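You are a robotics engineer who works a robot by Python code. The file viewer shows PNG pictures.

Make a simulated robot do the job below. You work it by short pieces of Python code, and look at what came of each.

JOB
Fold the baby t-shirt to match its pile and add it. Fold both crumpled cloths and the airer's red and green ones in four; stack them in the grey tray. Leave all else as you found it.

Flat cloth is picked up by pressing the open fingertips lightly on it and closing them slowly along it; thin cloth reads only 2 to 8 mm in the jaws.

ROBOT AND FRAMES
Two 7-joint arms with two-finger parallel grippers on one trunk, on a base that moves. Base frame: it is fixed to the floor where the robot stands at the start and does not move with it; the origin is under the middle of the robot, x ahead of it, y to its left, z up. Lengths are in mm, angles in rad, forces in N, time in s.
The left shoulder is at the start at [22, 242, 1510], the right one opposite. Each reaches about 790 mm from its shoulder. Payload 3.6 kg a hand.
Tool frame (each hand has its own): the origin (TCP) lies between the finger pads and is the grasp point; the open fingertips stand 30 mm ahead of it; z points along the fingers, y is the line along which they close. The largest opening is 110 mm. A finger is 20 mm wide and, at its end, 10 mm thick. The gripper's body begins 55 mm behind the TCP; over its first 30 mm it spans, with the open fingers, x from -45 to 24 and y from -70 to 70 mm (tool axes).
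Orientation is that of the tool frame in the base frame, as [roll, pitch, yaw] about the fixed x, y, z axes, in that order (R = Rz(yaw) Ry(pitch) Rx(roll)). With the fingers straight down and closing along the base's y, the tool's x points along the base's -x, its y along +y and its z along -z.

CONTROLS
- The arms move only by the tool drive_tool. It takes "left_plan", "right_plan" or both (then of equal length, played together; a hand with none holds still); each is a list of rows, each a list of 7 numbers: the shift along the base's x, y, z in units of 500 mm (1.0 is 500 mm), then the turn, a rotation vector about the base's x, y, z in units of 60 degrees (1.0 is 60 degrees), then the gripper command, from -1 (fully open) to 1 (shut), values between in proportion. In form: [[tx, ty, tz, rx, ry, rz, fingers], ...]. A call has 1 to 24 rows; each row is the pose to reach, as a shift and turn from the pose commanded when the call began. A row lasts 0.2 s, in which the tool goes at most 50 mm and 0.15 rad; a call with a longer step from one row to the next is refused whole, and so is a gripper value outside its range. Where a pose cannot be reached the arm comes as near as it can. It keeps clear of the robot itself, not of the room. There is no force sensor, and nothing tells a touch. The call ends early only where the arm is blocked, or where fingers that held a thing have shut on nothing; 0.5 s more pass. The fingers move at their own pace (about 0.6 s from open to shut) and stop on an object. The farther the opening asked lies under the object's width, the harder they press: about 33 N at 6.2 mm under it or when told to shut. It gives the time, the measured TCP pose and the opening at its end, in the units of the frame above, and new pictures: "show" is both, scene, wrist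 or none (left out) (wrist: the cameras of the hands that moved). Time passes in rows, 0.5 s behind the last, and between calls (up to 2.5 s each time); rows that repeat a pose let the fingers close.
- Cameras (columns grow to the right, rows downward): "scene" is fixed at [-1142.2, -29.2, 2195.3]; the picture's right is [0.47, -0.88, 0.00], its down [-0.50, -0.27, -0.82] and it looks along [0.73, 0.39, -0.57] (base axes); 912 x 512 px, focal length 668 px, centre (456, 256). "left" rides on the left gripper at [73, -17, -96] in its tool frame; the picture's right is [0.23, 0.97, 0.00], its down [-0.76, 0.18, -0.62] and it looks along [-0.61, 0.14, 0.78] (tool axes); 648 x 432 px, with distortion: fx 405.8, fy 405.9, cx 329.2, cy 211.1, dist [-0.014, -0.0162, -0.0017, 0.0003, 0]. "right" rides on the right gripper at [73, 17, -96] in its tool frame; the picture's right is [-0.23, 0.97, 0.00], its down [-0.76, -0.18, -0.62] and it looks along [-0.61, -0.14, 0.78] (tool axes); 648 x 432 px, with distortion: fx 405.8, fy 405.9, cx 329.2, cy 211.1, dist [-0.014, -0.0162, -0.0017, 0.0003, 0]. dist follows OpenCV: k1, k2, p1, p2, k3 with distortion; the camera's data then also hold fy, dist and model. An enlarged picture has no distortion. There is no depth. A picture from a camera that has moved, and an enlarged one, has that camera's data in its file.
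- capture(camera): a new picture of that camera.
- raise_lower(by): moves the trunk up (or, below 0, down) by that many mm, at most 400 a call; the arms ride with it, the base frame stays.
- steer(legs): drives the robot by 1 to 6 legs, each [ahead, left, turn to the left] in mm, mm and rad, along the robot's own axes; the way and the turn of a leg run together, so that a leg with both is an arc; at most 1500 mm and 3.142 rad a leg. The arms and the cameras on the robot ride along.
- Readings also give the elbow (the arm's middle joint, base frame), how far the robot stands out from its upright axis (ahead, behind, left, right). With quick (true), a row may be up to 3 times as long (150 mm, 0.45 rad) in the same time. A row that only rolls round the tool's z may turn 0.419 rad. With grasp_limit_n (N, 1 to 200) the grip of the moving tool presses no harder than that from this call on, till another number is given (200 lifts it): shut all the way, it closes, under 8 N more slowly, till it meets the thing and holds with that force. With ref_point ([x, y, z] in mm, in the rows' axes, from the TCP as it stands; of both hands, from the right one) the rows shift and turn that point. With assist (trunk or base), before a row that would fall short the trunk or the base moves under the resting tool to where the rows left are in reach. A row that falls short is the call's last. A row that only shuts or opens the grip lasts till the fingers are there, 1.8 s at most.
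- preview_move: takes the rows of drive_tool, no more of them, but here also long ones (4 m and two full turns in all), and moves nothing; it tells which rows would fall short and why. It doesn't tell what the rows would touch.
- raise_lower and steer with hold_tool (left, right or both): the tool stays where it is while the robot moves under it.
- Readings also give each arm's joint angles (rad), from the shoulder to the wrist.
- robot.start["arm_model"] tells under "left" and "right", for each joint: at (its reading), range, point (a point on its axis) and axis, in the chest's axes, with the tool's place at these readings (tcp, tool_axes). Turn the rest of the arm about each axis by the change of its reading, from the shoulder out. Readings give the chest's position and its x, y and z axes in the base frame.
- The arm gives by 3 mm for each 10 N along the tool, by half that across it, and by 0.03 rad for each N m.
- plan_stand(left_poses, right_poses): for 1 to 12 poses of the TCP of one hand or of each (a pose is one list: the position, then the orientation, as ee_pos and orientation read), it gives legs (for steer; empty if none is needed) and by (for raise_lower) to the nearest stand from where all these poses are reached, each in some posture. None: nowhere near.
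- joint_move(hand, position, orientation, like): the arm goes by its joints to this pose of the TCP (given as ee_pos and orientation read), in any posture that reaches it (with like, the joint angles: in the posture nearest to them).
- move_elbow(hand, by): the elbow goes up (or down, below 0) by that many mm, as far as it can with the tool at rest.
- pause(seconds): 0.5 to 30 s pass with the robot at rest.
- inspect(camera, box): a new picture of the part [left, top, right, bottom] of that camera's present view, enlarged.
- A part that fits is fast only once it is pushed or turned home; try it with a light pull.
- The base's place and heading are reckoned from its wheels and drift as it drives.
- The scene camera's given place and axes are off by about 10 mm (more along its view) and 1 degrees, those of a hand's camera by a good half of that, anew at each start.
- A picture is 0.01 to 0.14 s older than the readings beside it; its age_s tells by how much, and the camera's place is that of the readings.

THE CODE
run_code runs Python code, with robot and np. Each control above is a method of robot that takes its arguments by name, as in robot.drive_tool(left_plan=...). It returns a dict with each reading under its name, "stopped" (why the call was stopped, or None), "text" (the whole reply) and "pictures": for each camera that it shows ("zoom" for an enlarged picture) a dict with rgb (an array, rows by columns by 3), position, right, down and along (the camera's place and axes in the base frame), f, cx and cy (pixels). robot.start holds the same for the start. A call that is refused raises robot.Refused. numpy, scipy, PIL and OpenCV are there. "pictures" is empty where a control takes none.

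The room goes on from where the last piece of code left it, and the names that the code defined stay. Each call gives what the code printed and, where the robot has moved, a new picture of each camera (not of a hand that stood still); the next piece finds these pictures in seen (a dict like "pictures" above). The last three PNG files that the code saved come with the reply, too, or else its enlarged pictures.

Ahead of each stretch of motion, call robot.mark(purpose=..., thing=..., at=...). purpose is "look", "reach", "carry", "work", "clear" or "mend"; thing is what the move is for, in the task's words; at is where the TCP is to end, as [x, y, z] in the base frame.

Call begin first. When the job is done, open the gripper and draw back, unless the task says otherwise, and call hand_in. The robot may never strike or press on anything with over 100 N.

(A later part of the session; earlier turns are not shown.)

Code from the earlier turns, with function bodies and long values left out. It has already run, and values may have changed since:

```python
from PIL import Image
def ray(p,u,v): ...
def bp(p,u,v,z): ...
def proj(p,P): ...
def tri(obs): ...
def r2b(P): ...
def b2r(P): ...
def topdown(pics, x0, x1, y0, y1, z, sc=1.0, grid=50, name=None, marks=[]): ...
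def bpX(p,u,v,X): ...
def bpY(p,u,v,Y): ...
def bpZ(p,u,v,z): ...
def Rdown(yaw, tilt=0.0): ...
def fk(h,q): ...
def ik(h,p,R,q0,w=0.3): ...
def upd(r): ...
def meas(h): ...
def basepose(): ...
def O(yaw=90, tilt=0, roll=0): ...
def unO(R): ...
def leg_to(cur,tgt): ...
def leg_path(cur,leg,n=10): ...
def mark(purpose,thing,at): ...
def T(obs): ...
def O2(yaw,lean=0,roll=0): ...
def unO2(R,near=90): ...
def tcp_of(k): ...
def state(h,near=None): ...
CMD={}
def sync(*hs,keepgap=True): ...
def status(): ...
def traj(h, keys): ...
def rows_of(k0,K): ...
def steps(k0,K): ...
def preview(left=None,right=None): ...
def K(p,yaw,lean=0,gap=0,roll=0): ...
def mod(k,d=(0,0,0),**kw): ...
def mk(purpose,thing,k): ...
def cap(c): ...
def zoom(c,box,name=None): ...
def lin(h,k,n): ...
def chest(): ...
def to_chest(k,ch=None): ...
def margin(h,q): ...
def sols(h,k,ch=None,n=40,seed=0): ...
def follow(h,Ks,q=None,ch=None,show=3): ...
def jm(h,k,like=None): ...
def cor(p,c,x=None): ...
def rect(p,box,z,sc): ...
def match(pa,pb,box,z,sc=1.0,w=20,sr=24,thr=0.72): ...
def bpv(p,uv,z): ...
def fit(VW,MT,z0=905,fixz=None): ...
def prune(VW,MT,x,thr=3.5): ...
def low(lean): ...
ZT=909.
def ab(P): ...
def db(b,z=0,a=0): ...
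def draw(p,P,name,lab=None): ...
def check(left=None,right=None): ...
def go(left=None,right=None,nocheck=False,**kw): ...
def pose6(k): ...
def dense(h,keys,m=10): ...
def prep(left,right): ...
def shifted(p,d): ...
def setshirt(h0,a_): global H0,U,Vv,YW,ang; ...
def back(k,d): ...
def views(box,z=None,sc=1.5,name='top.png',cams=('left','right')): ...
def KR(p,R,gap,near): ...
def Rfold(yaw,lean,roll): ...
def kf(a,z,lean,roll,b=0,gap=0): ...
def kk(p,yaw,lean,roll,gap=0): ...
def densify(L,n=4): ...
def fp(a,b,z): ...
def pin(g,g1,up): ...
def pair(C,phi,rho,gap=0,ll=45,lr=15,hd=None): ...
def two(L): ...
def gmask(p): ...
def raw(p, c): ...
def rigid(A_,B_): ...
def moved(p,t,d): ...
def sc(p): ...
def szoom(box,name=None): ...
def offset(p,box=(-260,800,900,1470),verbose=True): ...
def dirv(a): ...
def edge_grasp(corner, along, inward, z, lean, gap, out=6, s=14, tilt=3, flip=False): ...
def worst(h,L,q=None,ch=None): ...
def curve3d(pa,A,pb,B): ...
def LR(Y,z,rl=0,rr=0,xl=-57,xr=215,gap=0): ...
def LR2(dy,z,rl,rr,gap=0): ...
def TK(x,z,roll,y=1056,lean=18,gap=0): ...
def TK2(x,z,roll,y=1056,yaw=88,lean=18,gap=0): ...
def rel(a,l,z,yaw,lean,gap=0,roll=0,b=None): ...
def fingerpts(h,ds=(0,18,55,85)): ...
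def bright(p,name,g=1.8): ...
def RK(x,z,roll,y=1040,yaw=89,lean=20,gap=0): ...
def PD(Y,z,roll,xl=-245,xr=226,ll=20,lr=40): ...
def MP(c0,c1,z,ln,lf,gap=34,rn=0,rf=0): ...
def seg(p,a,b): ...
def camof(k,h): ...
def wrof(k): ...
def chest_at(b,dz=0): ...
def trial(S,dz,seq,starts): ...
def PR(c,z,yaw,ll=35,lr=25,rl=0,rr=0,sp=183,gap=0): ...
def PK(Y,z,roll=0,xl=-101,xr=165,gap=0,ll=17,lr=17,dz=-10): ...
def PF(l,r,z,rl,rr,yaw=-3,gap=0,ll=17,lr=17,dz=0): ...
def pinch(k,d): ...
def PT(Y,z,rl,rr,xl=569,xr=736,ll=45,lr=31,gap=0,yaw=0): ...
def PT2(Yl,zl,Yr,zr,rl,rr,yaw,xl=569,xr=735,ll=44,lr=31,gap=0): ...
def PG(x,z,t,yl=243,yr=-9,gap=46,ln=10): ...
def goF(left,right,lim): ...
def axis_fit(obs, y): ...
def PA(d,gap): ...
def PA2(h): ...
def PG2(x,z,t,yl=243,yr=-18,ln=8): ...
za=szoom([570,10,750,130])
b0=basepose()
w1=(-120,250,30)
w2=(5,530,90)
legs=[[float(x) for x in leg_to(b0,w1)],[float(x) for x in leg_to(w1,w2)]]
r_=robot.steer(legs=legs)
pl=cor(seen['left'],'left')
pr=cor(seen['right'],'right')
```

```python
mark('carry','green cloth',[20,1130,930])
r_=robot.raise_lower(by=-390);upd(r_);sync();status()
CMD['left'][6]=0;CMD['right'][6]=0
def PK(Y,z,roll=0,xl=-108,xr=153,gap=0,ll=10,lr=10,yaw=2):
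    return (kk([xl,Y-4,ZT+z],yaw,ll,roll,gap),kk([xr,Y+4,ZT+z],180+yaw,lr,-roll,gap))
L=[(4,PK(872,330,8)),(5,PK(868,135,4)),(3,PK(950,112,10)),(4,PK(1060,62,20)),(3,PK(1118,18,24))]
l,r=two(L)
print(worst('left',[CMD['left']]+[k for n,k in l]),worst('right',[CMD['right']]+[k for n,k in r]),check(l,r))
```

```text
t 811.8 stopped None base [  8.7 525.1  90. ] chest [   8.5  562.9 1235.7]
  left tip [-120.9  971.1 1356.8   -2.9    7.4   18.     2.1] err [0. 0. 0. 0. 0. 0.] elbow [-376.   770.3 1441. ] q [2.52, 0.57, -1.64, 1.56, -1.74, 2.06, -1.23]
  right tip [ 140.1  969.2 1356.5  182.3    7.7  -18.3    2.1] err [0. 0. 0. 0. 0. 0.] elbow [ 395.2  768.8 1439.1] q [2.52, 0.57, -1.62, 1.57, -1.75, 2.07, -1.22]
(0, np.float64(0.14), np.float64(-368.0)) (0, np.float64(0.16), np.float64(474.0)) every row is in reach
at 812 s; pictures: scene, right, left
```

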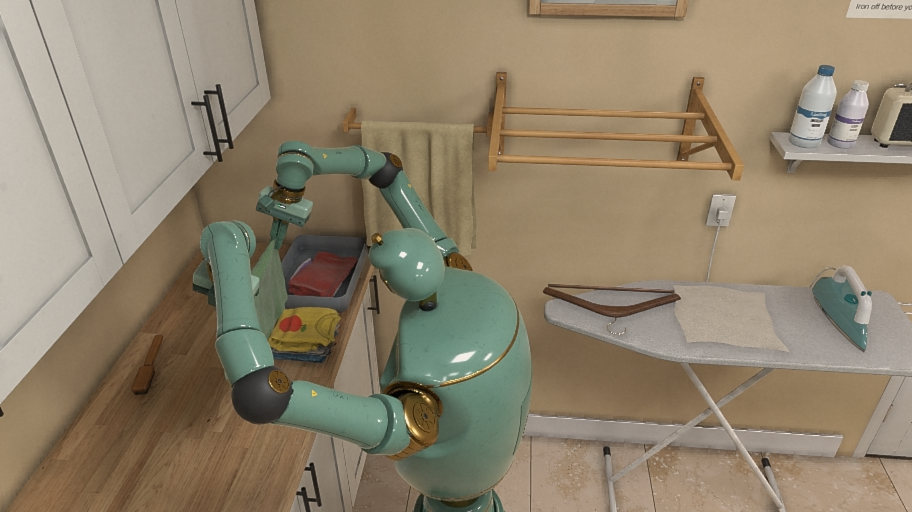

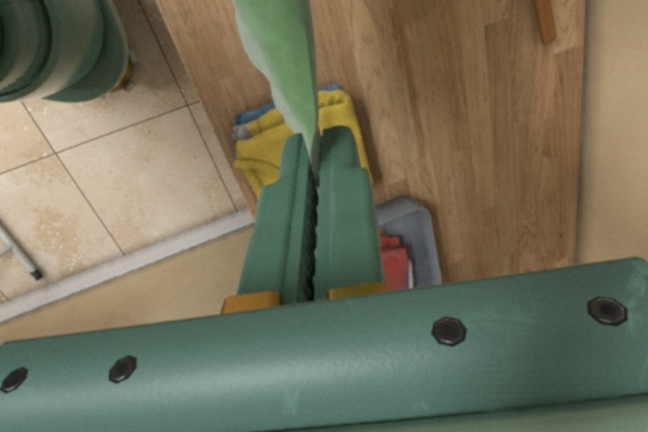

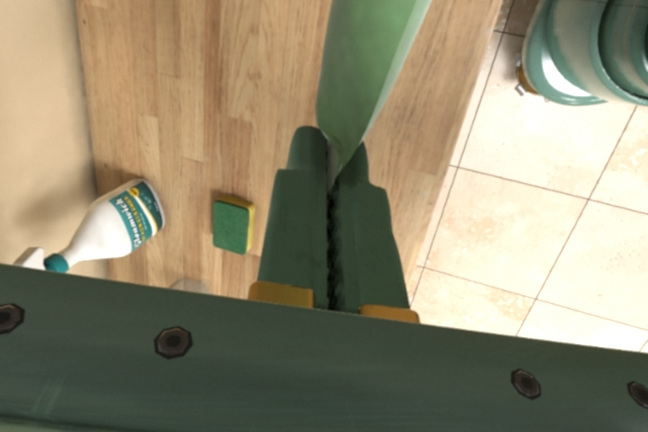

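```python
def PK(Y,z,roll=0,yaw=0,xc=22,gap=0,ln=10,sp=261):
    c=np.array([xc,Y,ZT+z]);u_=dirv(yaw)*sp/2
    return (kk(c-u_,yaw,ln,roll,gap),kk(c+u_,180+yaw,ln,-roll,gap))
L=[(4,PK(872,330,8,1)),(5,PK(868,135,4,1)),(3,PK(950,112,10,-2)),(4,PK(1065,64,20,-5)),(4,PK(1136,17,22,-6))]
l,r=two(L)
print(worst('left',[CMD['left']]+[k for n,k in l]),worst('right',[CMD['right']]+[k for n,k in r]))
mk('carry','green cloth',r[-1][1])
go(l,r)
za=szoom([150,350,340,490]);bright(za,'z1.png',1.3)
```

```text
(0, np.float64(0.15), np.float64(-348.0)) (0, np.float64(0.15), np.float64(473.0))
t 817.7 stopped None base [  8.7 525.1  90. ] chest [   8.4  563.5 1236.1]
  left tip [-108.8 1152.   924.5   -9.5    9.2   22.1    2.1] err [-1.   2.3 -1.5  0.3 -0.  -0.2] elbow [-347.2  873.1 1204.1] q [1.59, 0.47, -1.8, 1.32, -2.03, 1.06, -1.05]
  right tip [ 150.8 1123.9  924.8  177.8    9.3  -22.     2.1] err [-1.   1.5 -1.2  0.   0.   0.3] elbow [ 391.8  860.  1209. ] q [1.61, 0.56, -1.82, 1.52, -2.21, 1.13, -0.71]
at 818 s; pictures: scene, right, left, z1.png
```

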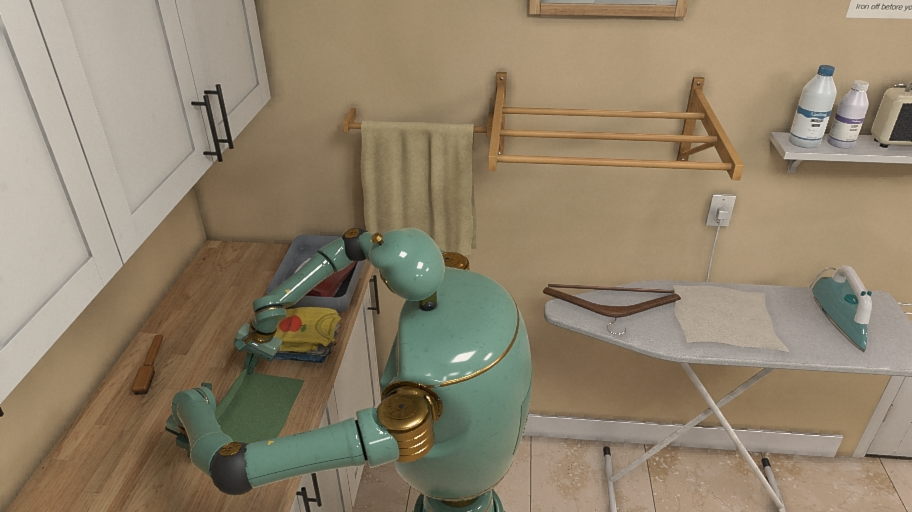

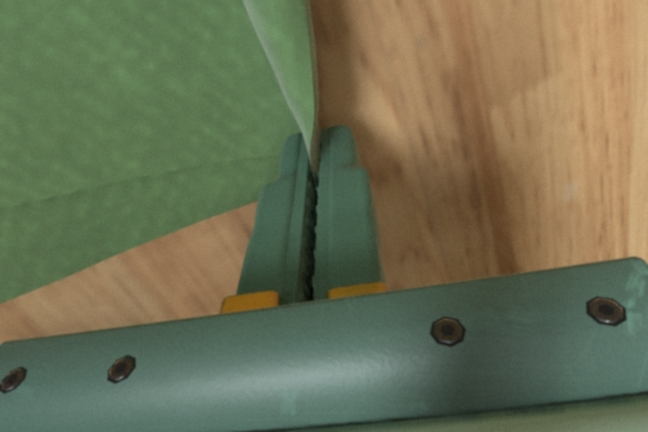

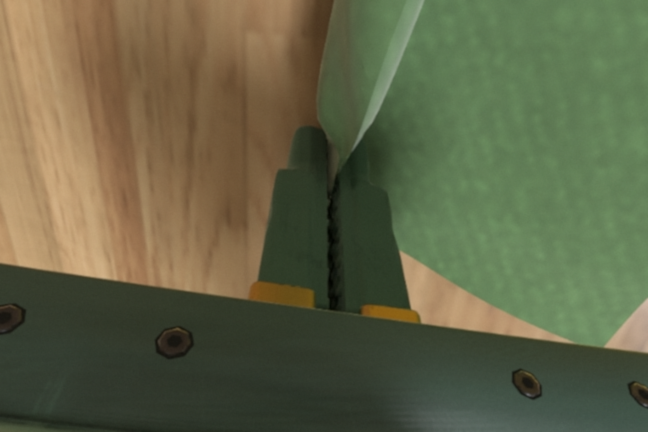

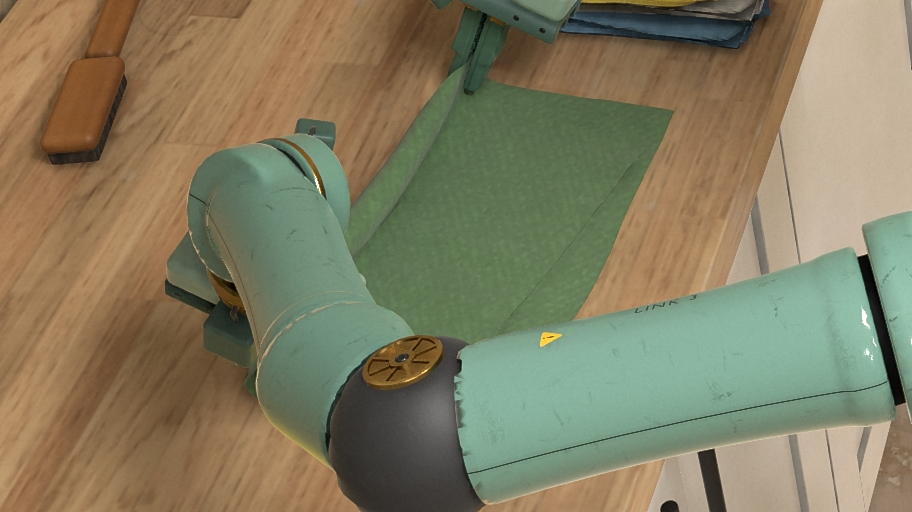

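```python
L=[(2,PK(1140,16,22,-6,gap=14)),(4,PK(1186,14,26,-6,xc=27,gap=16)),(2,PK(1192,60,26,-6,xc=27,gap=24))]
l,r=two(L)
gT,nT=edge_grasp(np.array([-160,1010]),75,-1,ZT+1,22,30,out=7,s=6)
l2=[(4,kk([-140,1100,ZT+130],35,18,14,30)),(4,mod(gT,(0,-10,100)))]
r2=[(4,kk([135,1130,ZT+150],150,16,-16,36)),(4,kk([110,1085,ZT+190],115,20,-6,46))]
print(check(l+l2,r+r2))
mk('clear','green cloth',r[-1][1])
go(l,r,quiet=True)
mk('reach','green cloth',gT)
go(l2,r2)
P=views((-220,220,900,1240),ZT+3,1.5,cams=('left','right','scene'))
```

```text
every row is in reach
t 822.6 stopped None base [  8.7 525.1  90. ] chest [   8.8  563.8 1235.4]
  left tip [-148.1 1014.7 1012.1   76.4   21.8   -3.3   30.4] err [ 0.2  2.  -1.7  0.2 -0.2 -0.1] elbow [-441.9  817.  1239. ] q [1.72, 0.83, -1.67, 2.06, -2.31, 1.48, 0.62]
  right tip [ 109.6 1086.8 1097.3  116.9   20.1   -6.1   45.5] err [-0.4  1.8 -1.7 -0.3  0.2  0.3] elbow [ 372.7  863.9 1294.1] q [1.9, 0.49, -1.65, 1.65, -2.18, 1.66, 0.23]
at 823 s; pictures: scene, right, left, top.png
```

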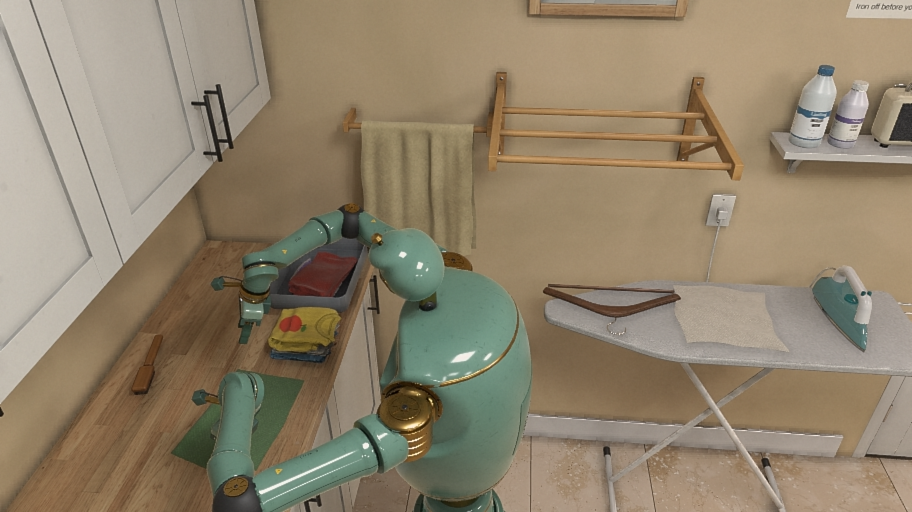

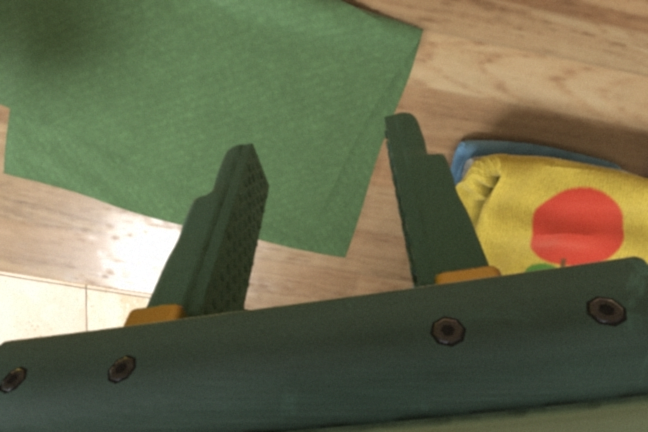

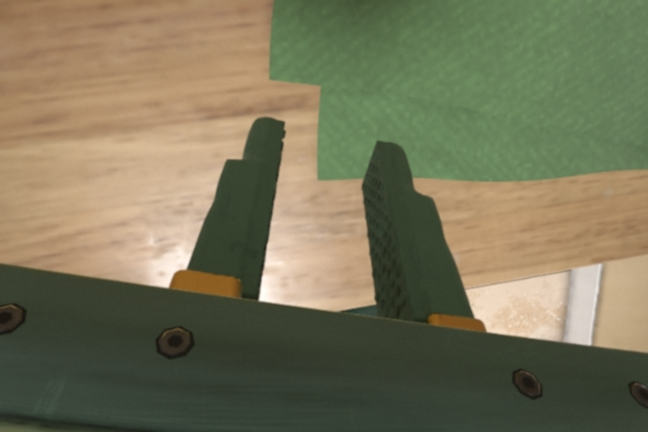

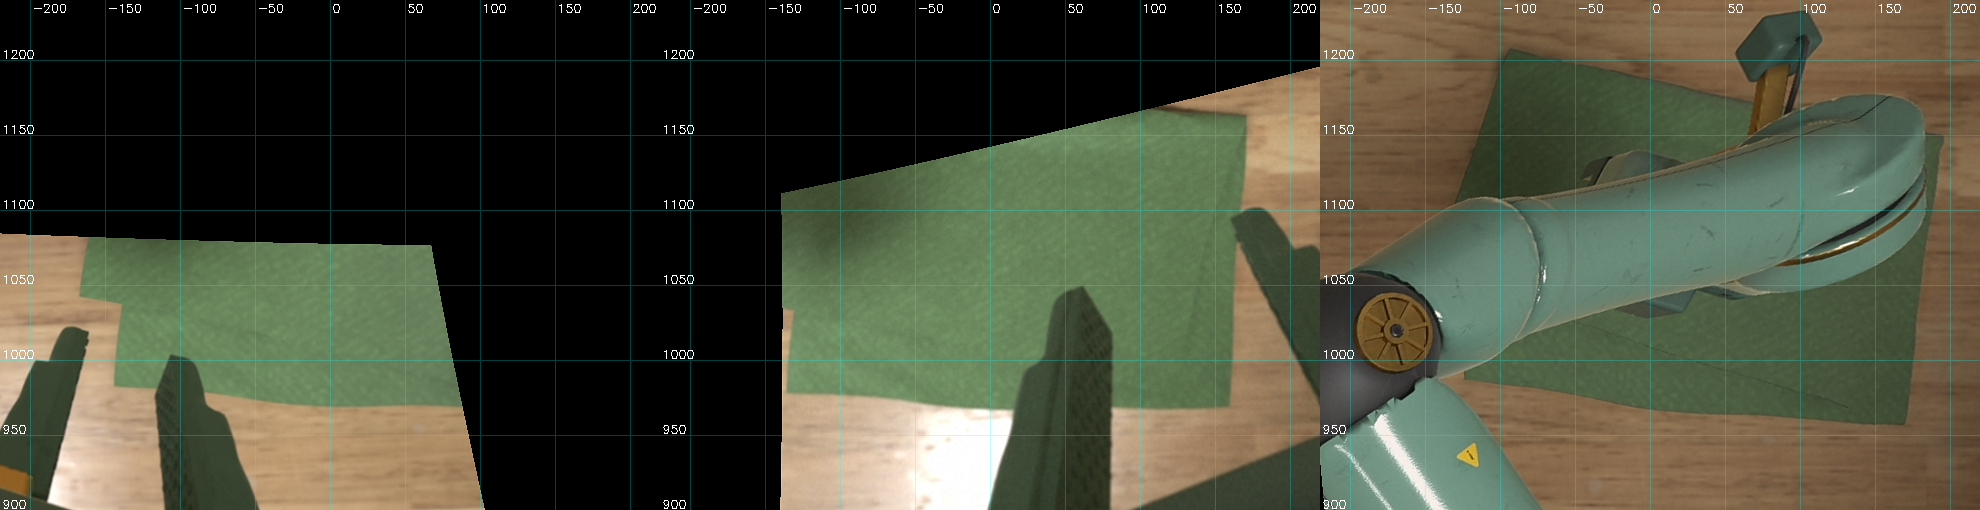

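```python
g1,n1=edge_grasp(np.array([-143,980.5]),-3,1,ZT-1,17,32,out=6.5,s=5)
g2,n2=edge_grasp(np.array([160,966.5]),179,-1,ZT-1,15,32,out=6.5,s=5)
print(g1.round(1),g2.round(1))
l=[(7,mod(g1,(0,-4,45)))];r=[(7,mod(g2,(-4,-4,50)))]
print(worst('left',[CMD['left'],l[0][1],g1]),worst('right',[CMD['right'],r[0][1],g2]))
mk('mend','green cloth',g2)
go(l,r)
P=views((-220,220,900,1100),ZT+2,2.0,cams=('left','right'))
```

```text
[-128.   989.2  910.9   -3.9   17.     3.1   32. ] [145.5 976.3 910.6 179.8  15.   -3.1  32. ]
(0, np.float64(0.44), np.float64(-425.0)) (0, np.float64(0.57), np.float64(449.0))
t 825.4 stopped None base [  8.7 525.1  90. ] chest [   8.6  563.5 1235.7]
  left tip [-128.4  987.1  954.2   -3.9   17.2    3.2   30.4] err [-0.4  1.9 -1.7  0.   0.2  0. ] elbow [-431.6  825.5 1229. ] q [1.69, 0.78, -1.8, 1.87, -1.86, 1.25, -0.92]
  right tip [141.1 974.4 959.6 179.7  14.9  -2.8  31.5] err [-0.4  2.2 -0.9 -0.1 -0.1  0.3] elbow [ 446.8  826.  1225.9] q [1.67, 0.77, -1.76, 1.93, -1.97, 1.34, -0.78]
at 825 s; pictures: scene, right, left, top.png
```

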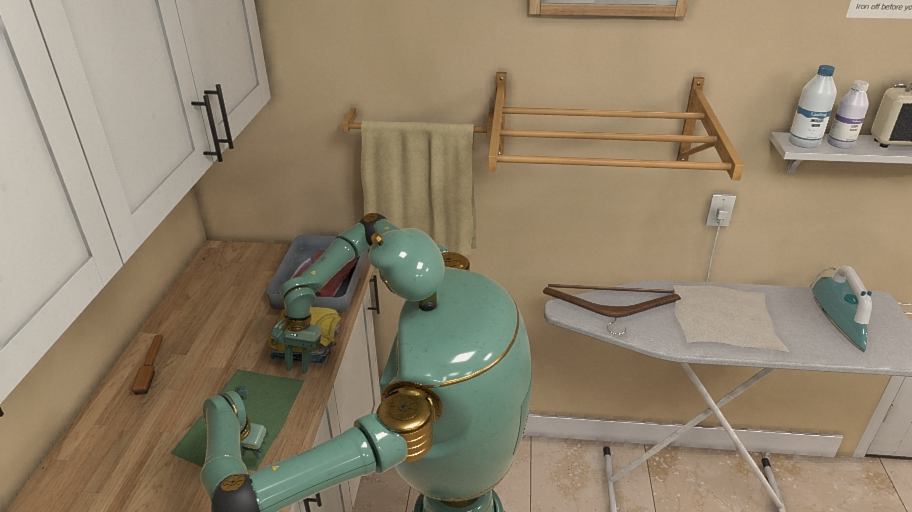

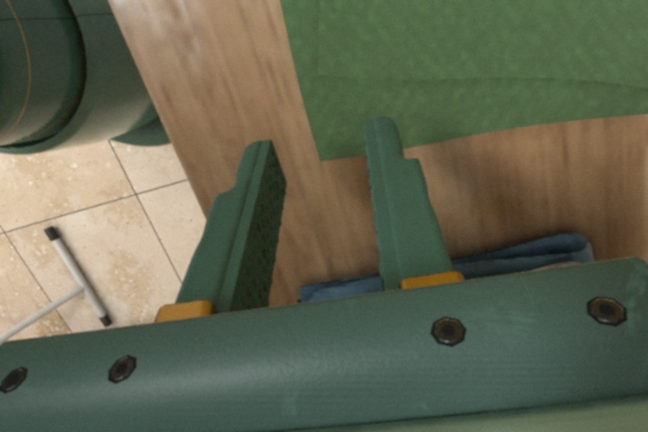

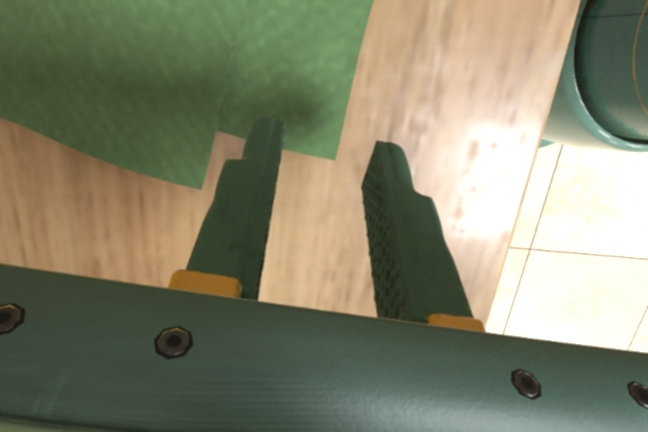

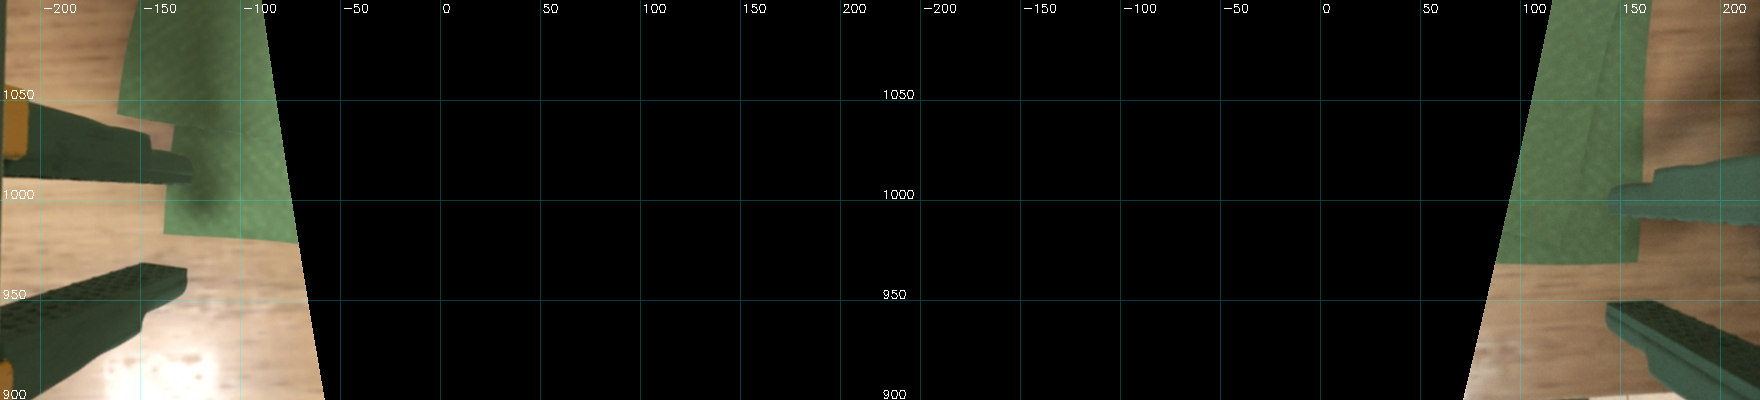

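```python
g1,n1=edge_grasp(np.array([-138,981]),-3,1,ZT-1,17,31,out=6.5,s=4.5)
g2,n2=edge_grasp(np.array([158.5,967]),180,-1,ZT-1.5,15,31,out=6.5,s=4.5)
def ep(g,n): return [(2,mod(g,(0,0,10))),(2,g),(5,mod(g,8*n,gap=0)),(2,mod(g,8*n+[0,3,35],gap=0))]
go(ep(g1,n1),ep(g2,n2))
print(np.linalg.norm(CMD['left'][:3]-CMD['right'][:3]))
```

```text
t 828.5 stopped None base [  8.7 525.1  90. ] chest [   8.4  563.7 1235.6]
  left tip [-123.6 1002.6  944.4   -4.    17.1    3.3    1.8] err [-0.5  2.3 -1.5 -0.1  0.2  0.2] elbow [-420.5  833.8 1222.1] q [1.66, 0.74, -1.8, 1.8, -1.86, 1.25, -0.95]
  right tip [143.6 988.8 944.6 180.7  15.   -3.    2.1] err [-0.7  1.8 -0.5 -0.1  0.   0.1] elbow [ 441.5  829.3 1217. ] q [1.63, 0.75, -1.76, 1.86, -1.96, 1.31, -0.85]
267.73616620003537
at 829 s; pictures: scene, right, left
```

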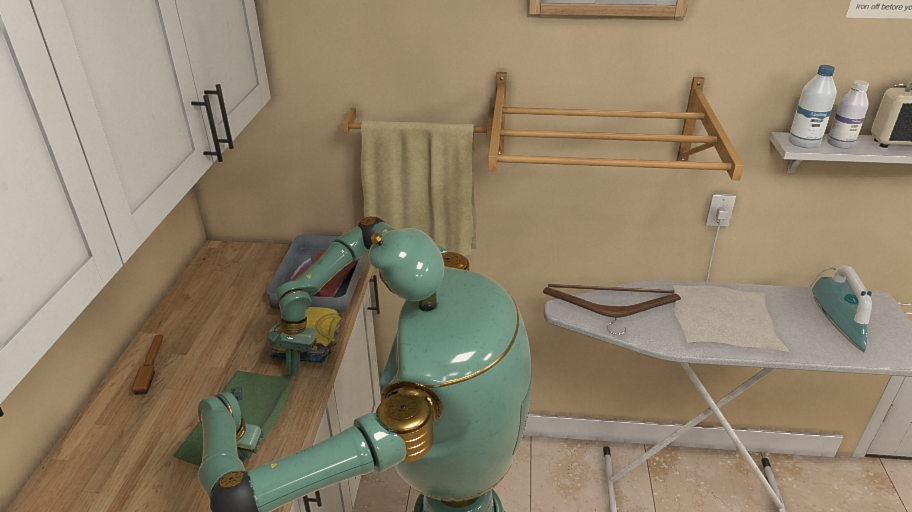

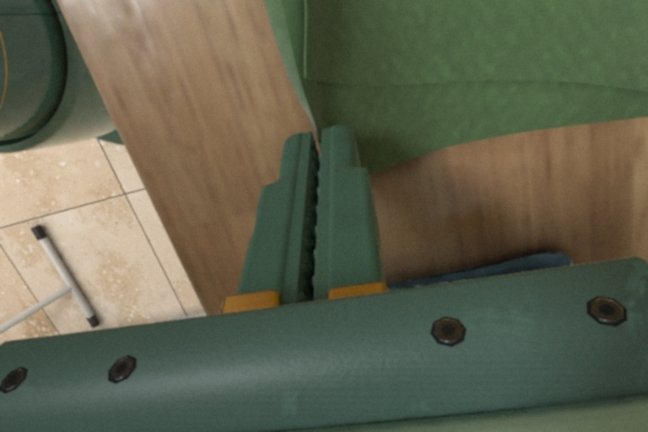

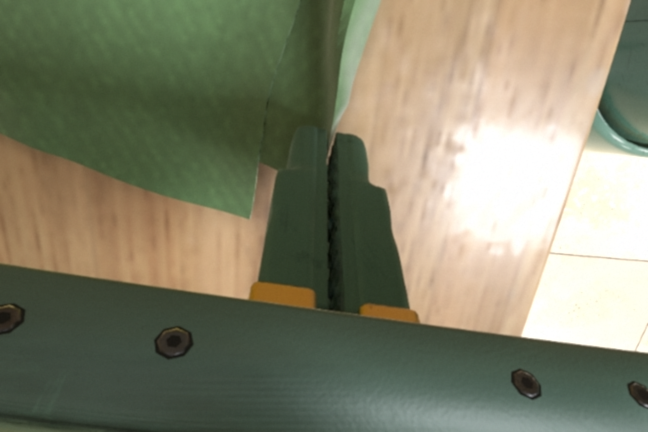

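```python
def PK(Y,z,roll=0,yaw=0,xc=18,gap=0,ln=16,sp=268):
    c=np.array([xc,Y,ZT+z]);u_=dirv(yaw)*sp/2
    return (kk(c-u_,yaw,ln,roll,gap),kk(c+u_,180+yaw,ln,-roll,gap))
L=[(5,PK(1040,230,12,-2,12)),(6,PK(975,450,14,0,16)),(4,PK(875,455,6,1))]
l,r=two(L)
print(worst('left',[CMD['left']]+[k for n,k in l]),worst('right',[CMD['right']]+[k for n,k in r]))
mk('mend','green cloth',r[-1][1])
go(l,r)
za=szoom([190,230,400,480]);bright(za,'z1.png',1.3)
```

```text
(0, np.float64(0.42), np.float64(-387.0)) (0, np.float64(0.46), np.float64(446.0))
t 832.3 stopped None base [  8.7 525.1  90. ] chest [   8.7  563.7 1235.9]
  left tip [-116.8  874.8 1362.8   -0.6   15.9    6.     1.8] err [-0.8  2.1 -1.2  0.1 -0.  -0.2] elbow [-408.8  749.4 1433.1] q [2.55, 0.69, -1.53, 1.72, -1.49, 2.11, -1.06]
  right tip [ 151.5  879.8 1362.9  182.5   15.9   -6.1    2.1] err [-0.5  2.4 -1.1 -0.2 -0.   0.1] elbow [ 434.   749.9 1423.9] q [2.51, 0.72, -1.5, 1.7, -1.55, 2.18, -1.16]
at 833 s; pictures: scene, right, left, z1.png
```

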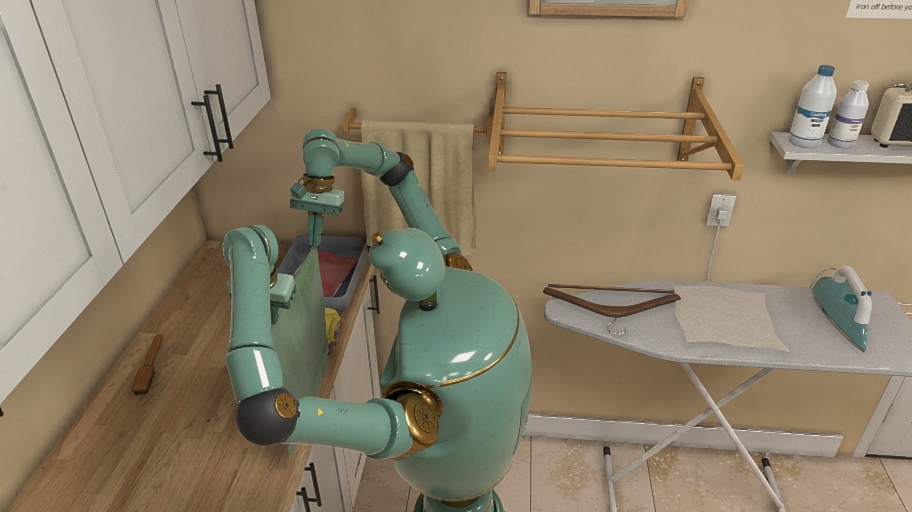

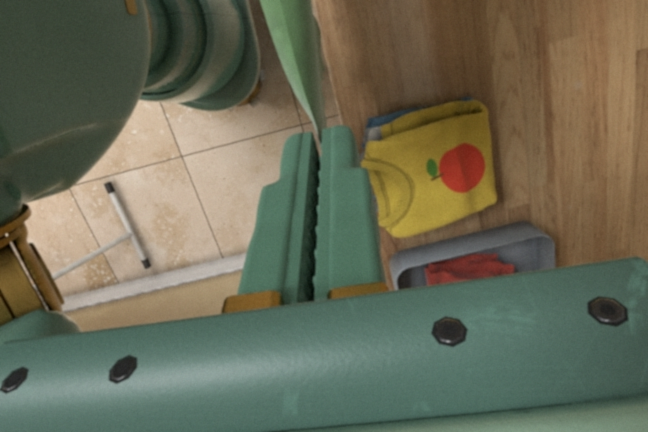

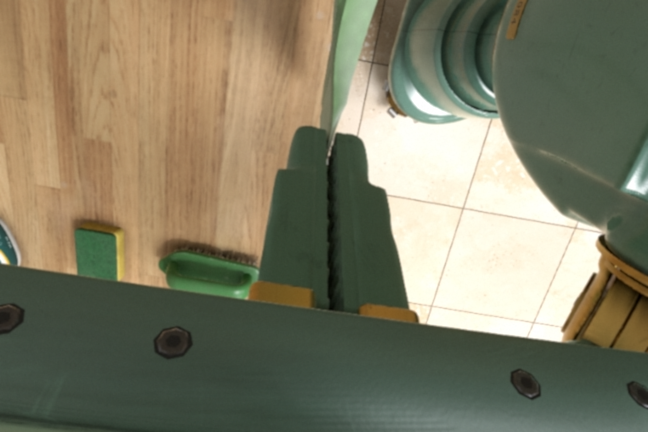

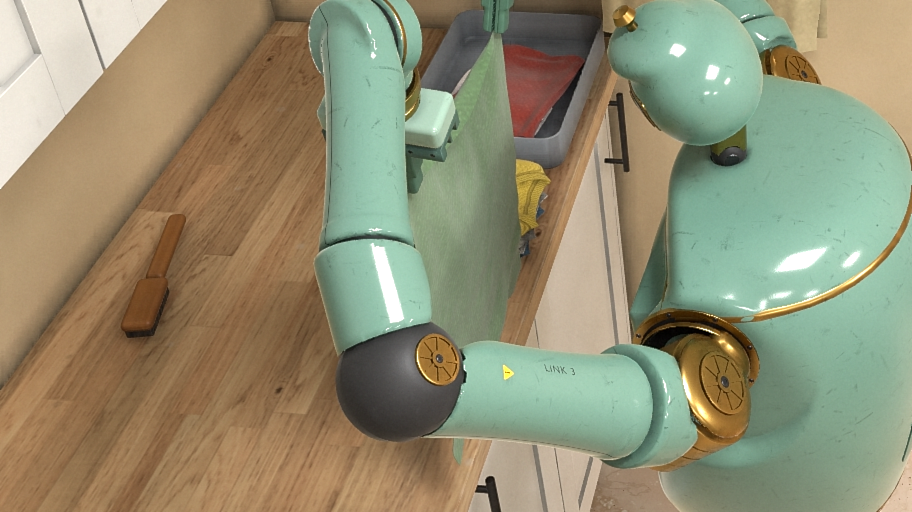

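```python
L=[(2,PK(858,440,4,1)),(4,PK(858,355,4,1)),(3,PK(940,312,8,1)),(4,PK(1075,258,20,1)),(4,PK(1188,220,33,1))]
l,r=two(L)
print(worst('left',[CMD['left']]+[k for n,k in l]),worst('right',[CMD['right']]+[k for n,k in r]))
mk('work','green cloth',r[-1][1])
go(l,r)
za=szoom([150,330,380,500]);bright(za,'z1.png',1.3)
pl=cor(cap('left'),'left');pr=cor(cap('right'),'right')
```

```text
(0, np.float64(0.41), np.float64(-372.0)) (0, np.float64(0.45), np.float64(469.0))
t 838.4 stopped None base [  8.7 525.1  90. ] chest [   8.8  562.8 1235.7]
  left tip [-116.1 1186.8 1127.6   -8.    13.3   33.8    1.8] err [-0.1  1.2 -1.4 -0.1 -0.1 -0.2] elbow [-370.1  858.  1295. ] q [1.91, 0.55, -1.71, 1.4, -1.95, 1.19, -1.05]
  right tip [ 151.4 1191.6 1127.4  189.9   13.5  -33.8    2.1] err [-0.6  1.2 -1.6  0.   0.2  0.3] elbow [ 395.9  854.4 1285.1] q [1.87, 0.57, -1.65, 1.36, -1.94, 1.2, -1.17]
at 839 s; pictures: scene, right, left, z1.png
```

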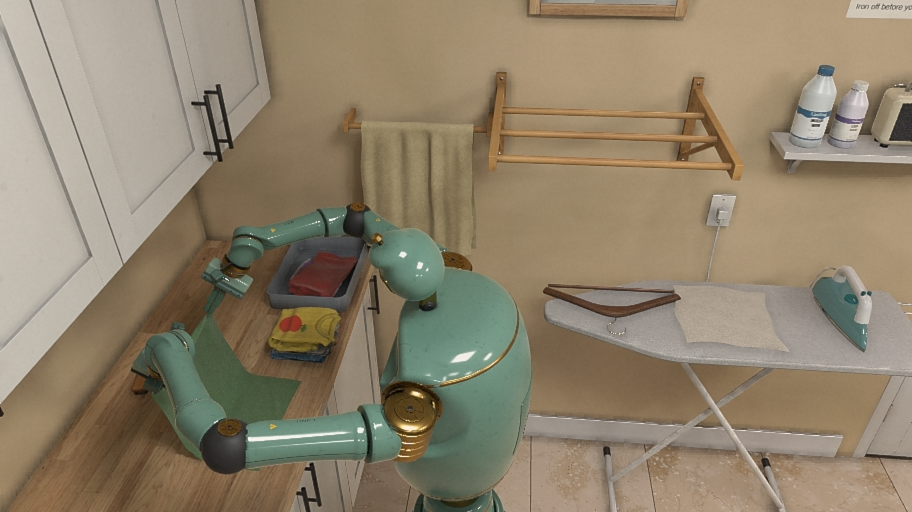

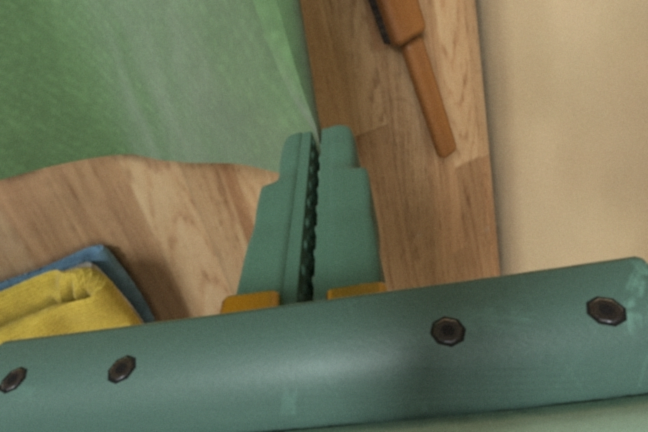

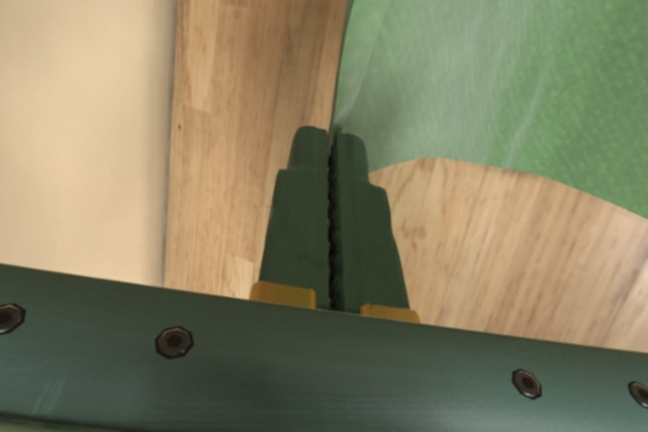

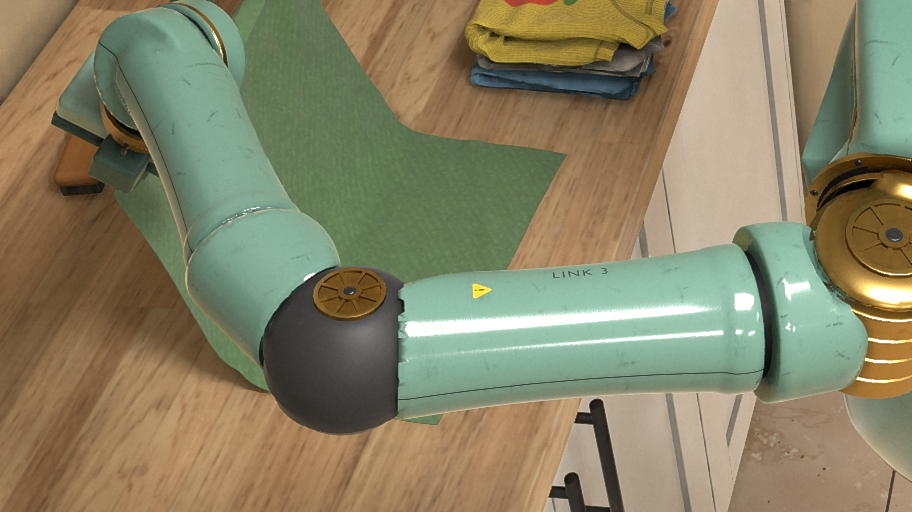

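```python
cl=bpZ(za,437,424,ZT+2)+[-13,-4,0];cr=bpZ(za,566,155,ZT+2)+[-13,12,0];print(cl,cr)
for uv in [(545,178),(647,220)]: print('L',uv,bpZ(pl,*uv,ZT+2).round())
for uv in [(0,180),(110,155)]: print('R',uv,bpZ(pr,*uv,ZT+2).round())
yc=(cl[1]+cr[1])/2+12;xc=(cl[0]+cr[0])/2;yw=np.degrees(np.arctan2(cr[1]-cl[1],cr[0]-cl[0]));print(xc,yc,yw)
L=[(3,PK(yc+155,178,30,yw,xc)),(3,PK(yc+92,122,27,yw,xc)),(3,PK(yc+40,62,24,yw,xc))]
l,r=two(L)
print(worst('left',[CMD['left']]+[k for n,k in l]),worst('right',[CMD['right']]+[k for n,k in r]))
go(l,r)
P=views((-200,220,900,1260),ZT+3,1.5,cams=('left','right','scene'))
```

```text
[-130.5  984.7  911. ] [159.1 987.9 911. ]
L (545, 178) [-135. 1111.  911.]
L (647, 220) [-142. 1038.  911.]
R (0, 180) [ 159. 1050.  911.]
R (110, 155) [ 162. 1121.  911.]
14.294441280869208 998.3023817488069 0.6228471706432694
(0, np.float64(0.53), np.float64(-371.0)) (0, np.float64(0.55), np.float64(458.0))
t 841.3 stopped None base [  8.7 525.1  90. ] chest [   8.3  563.7 1234.5]
  left tip [-120.4 1038.9  969.2   -5.9   14.7   24.9    1.8] err [-0.7  2.1 -1.8  0.1  0.1  0. ] elbow [-431.3  826.5 1235. ] q [1.72, 0.78, -1.86, 1.98, -2.29, 1.09, -0.55]
  right tip [ 147.4 1041.5  969.8  187.2   14.8  -24.7    2.1] err [-0.9  1.7 -1.2 -0.1  0.2  0.2] elbow [ 456.5  817.4 1222.3] q [1.66, 0.81, -1.77, 1.96, -2.27, 1.12, -0.66]
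at 842 s; pictures: scene, right, left, top.png
```

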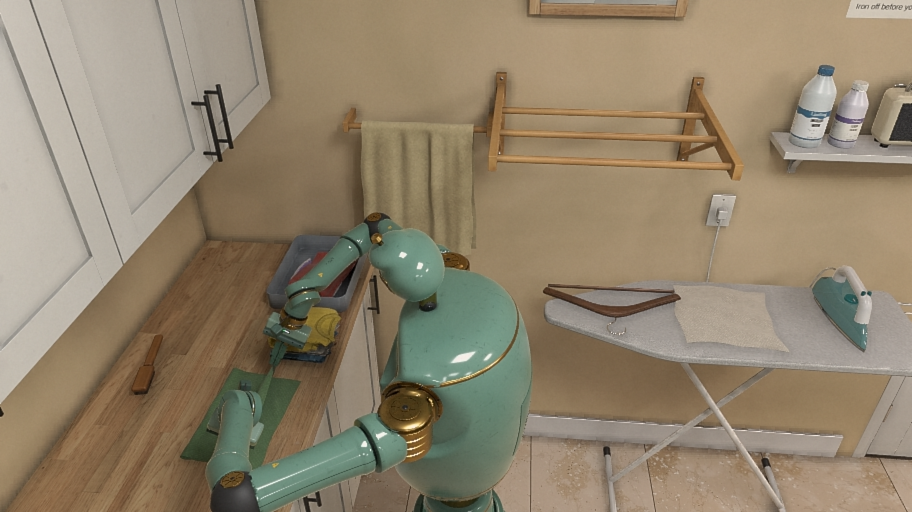

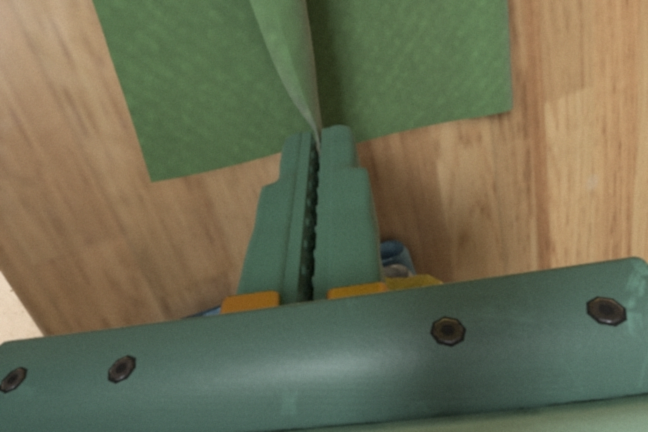

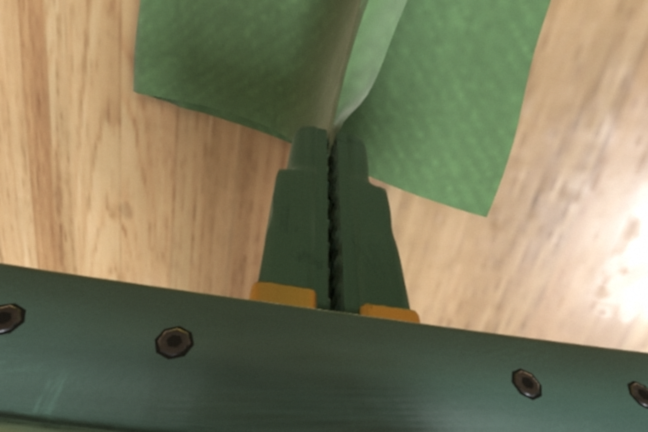

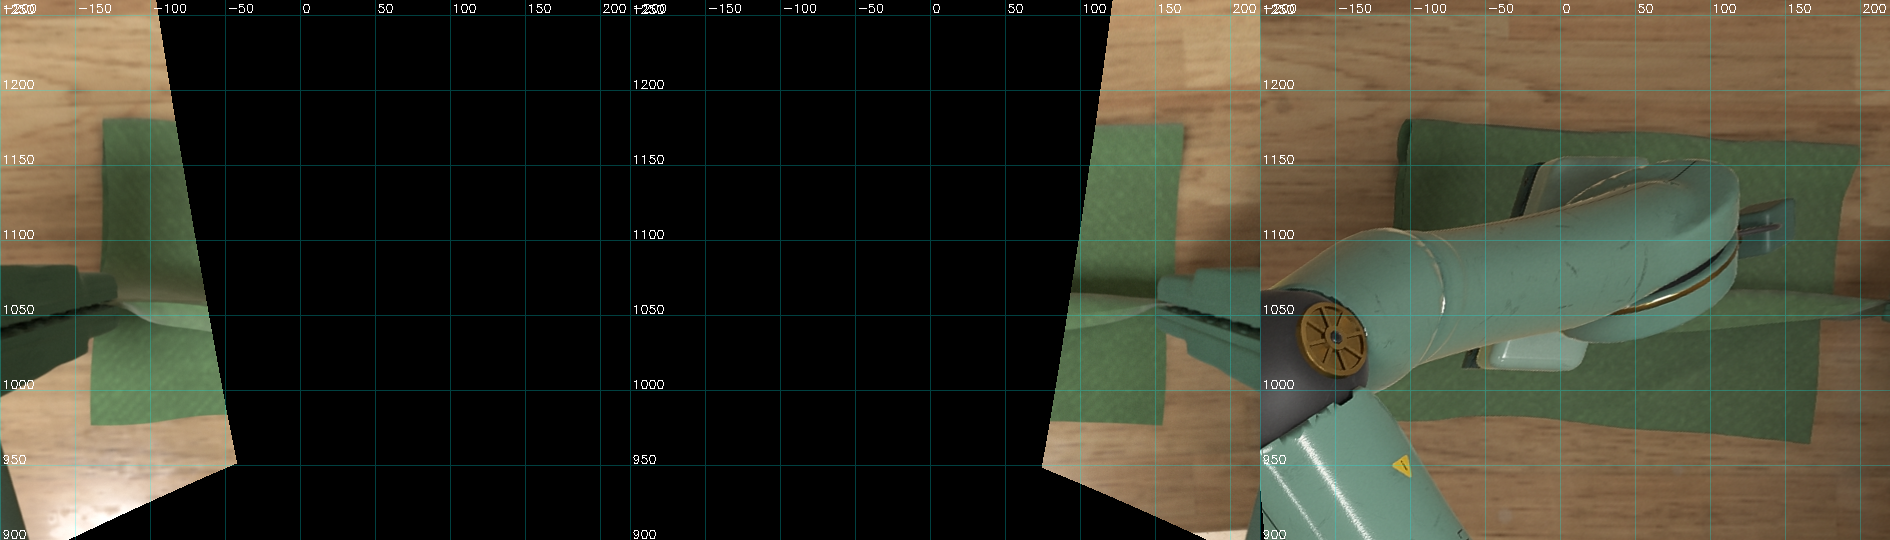

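```python
L=[(2,PK(1008,36,23,0,9)),(3,PK(988,14,22,0,8))]
l,r=two(L)
mk('work','green cloth',r[-1][1])
go(l,r)
pl=cor(seen['left'],'left') if False else cor(cap('left'),'left');pr=cor(cap('right'),'right')
Image.fromarray(np.hstack([topdown([pl],-180,-40,930,1200,ZT+3,2.2),topdown([pr],60,200,930,1200,ZT+3,2.2)])).save('t2.png')
```

```text
t 842.9 stopped None base [  8.7 525.1  90. ] chest [   8.4  563.5 1234.5]
  left tip [-127.   989.7  921.1   -6.3   14.9   22.9    1.8] err [-1.   1.7 -1.9 -0.2  0.1  0.1] elbow [-444.3  813.6 1210.1] q [1.62, 0.84, -1.9, 2.1, -2.45, 1.07, -0.43]
  right tip [141.3 989.3 921.9 186.3  14.6 -22.7   2.1] err [-0.7  1.3 -1.1  0.1 -0.2  0.1] elbow [ 462.1  810.7 1197.1] q [1.55, 0.83, -1.82, 2.1, -2.47, 1.13, -0.49]
at 843 s; pictures: scene, right, left, t2.png
```

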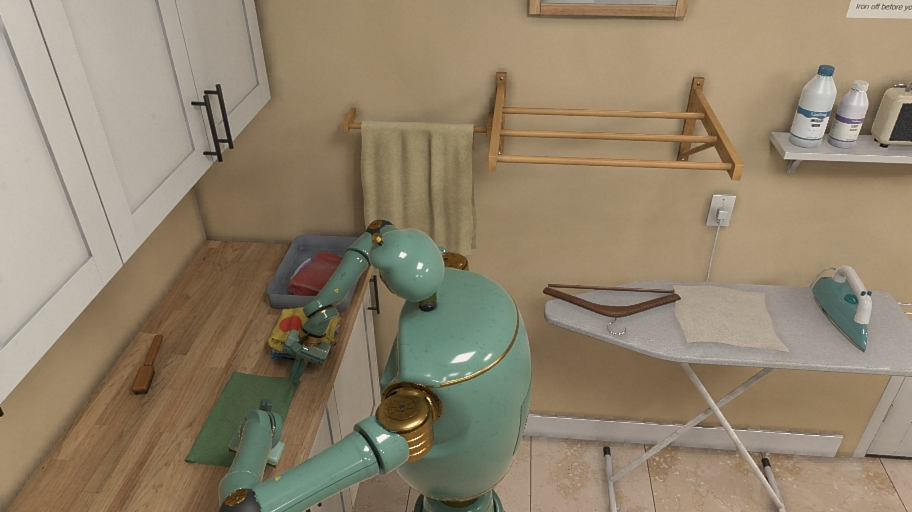

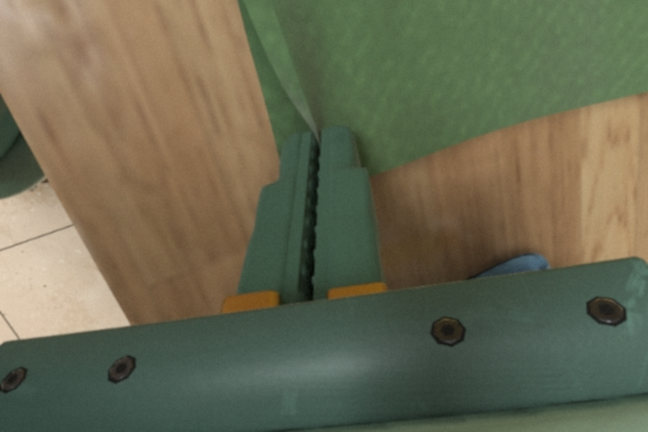

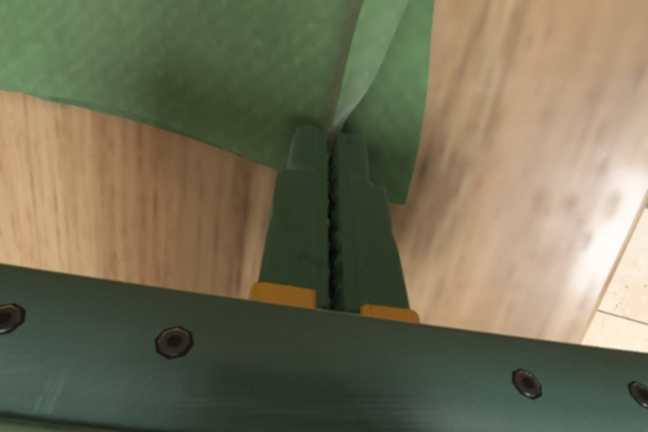

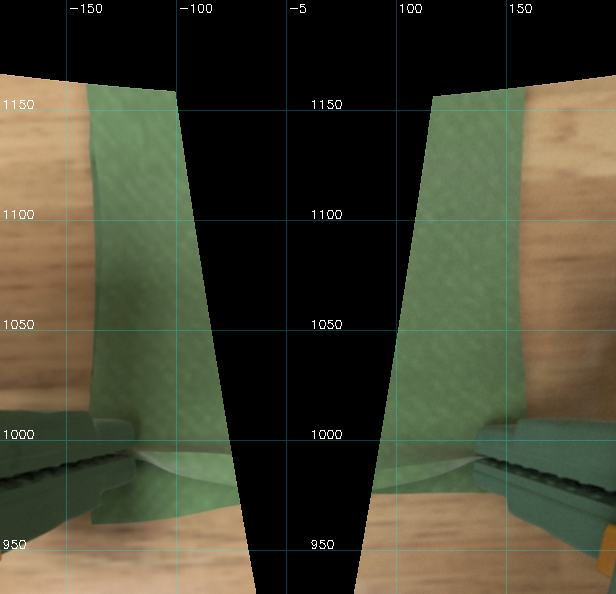

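```python
a,b=MP(np.array([9,996]),np.array([10,1152]),ZT-2,37,23,gap=46)
L0,R0=CMD['left'].copy(),CMD['right'].copy()
l=[(2,mod(L0,(0,-3,2),gap=20)),(2,mod(back(L0,45),(-8,-4,0),gap=22)),(4,kk([-112,965,ZT+120],28,24,12,34)),(6,mod(a,(-2,-12,110)))]
r=[(2,mod(R0,(0,-3,2),gap=20)),(2,mod(back(R0,45),(8,-4,0),gap=22)),(4,kk([128,1045,ZT+135],142,18,-12,34)),(6,mod(b,(0,0,110)))]
print(check(l,r),worst('right',[R0]+[k for n,k in r]+[b]),worst('left',[L0]+[k for n,k in l]+[a]),seg(camof(a,'left'),wrof(b),np.array([225,885,1190.])))
mk('clear','green cloth',l[1][1])
go(l[:2],r[:2],quiet=True)
mk('reach','green cloth',b)
go(l[2:],r[2:])
P=views((-200,220,900,1260),ZT+4,1.5,cams=('left','right','scene'))
```

```text
every row is in reach (0, np.float64(0.28), np.float64(487.0)) (0, np.float64(0.04), np.float64(-245.0)) 102.04826697689272
t 847.9 stopped None base [  8.7 525.1  90. ] chest [   8.6  563.3 1235.6]
  left tip [   6.6  994.  1021.8   90.    37.    -0.2   46.5] err [-0.4  2.1 -1.2  0.4  0.  -0.2] elbow [-274.2  891.9 1265.9] q [1.8, 0.23, -1.81, 2.02, -2.75, 1.81, 1.32]
  right tip [   9.5 1162.6 1019.8   89.3   23.     0.1   45. ] err [-0.6  1.4 -1.1 -0.4  0.   0.1] elbow [ 233.9  895.  1227. ] q [1.66, 0.04, -1.57, 1.03, -2.41, 1.61, 0.57]
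at 848 s; pictures: scene, right, left, top.png
```

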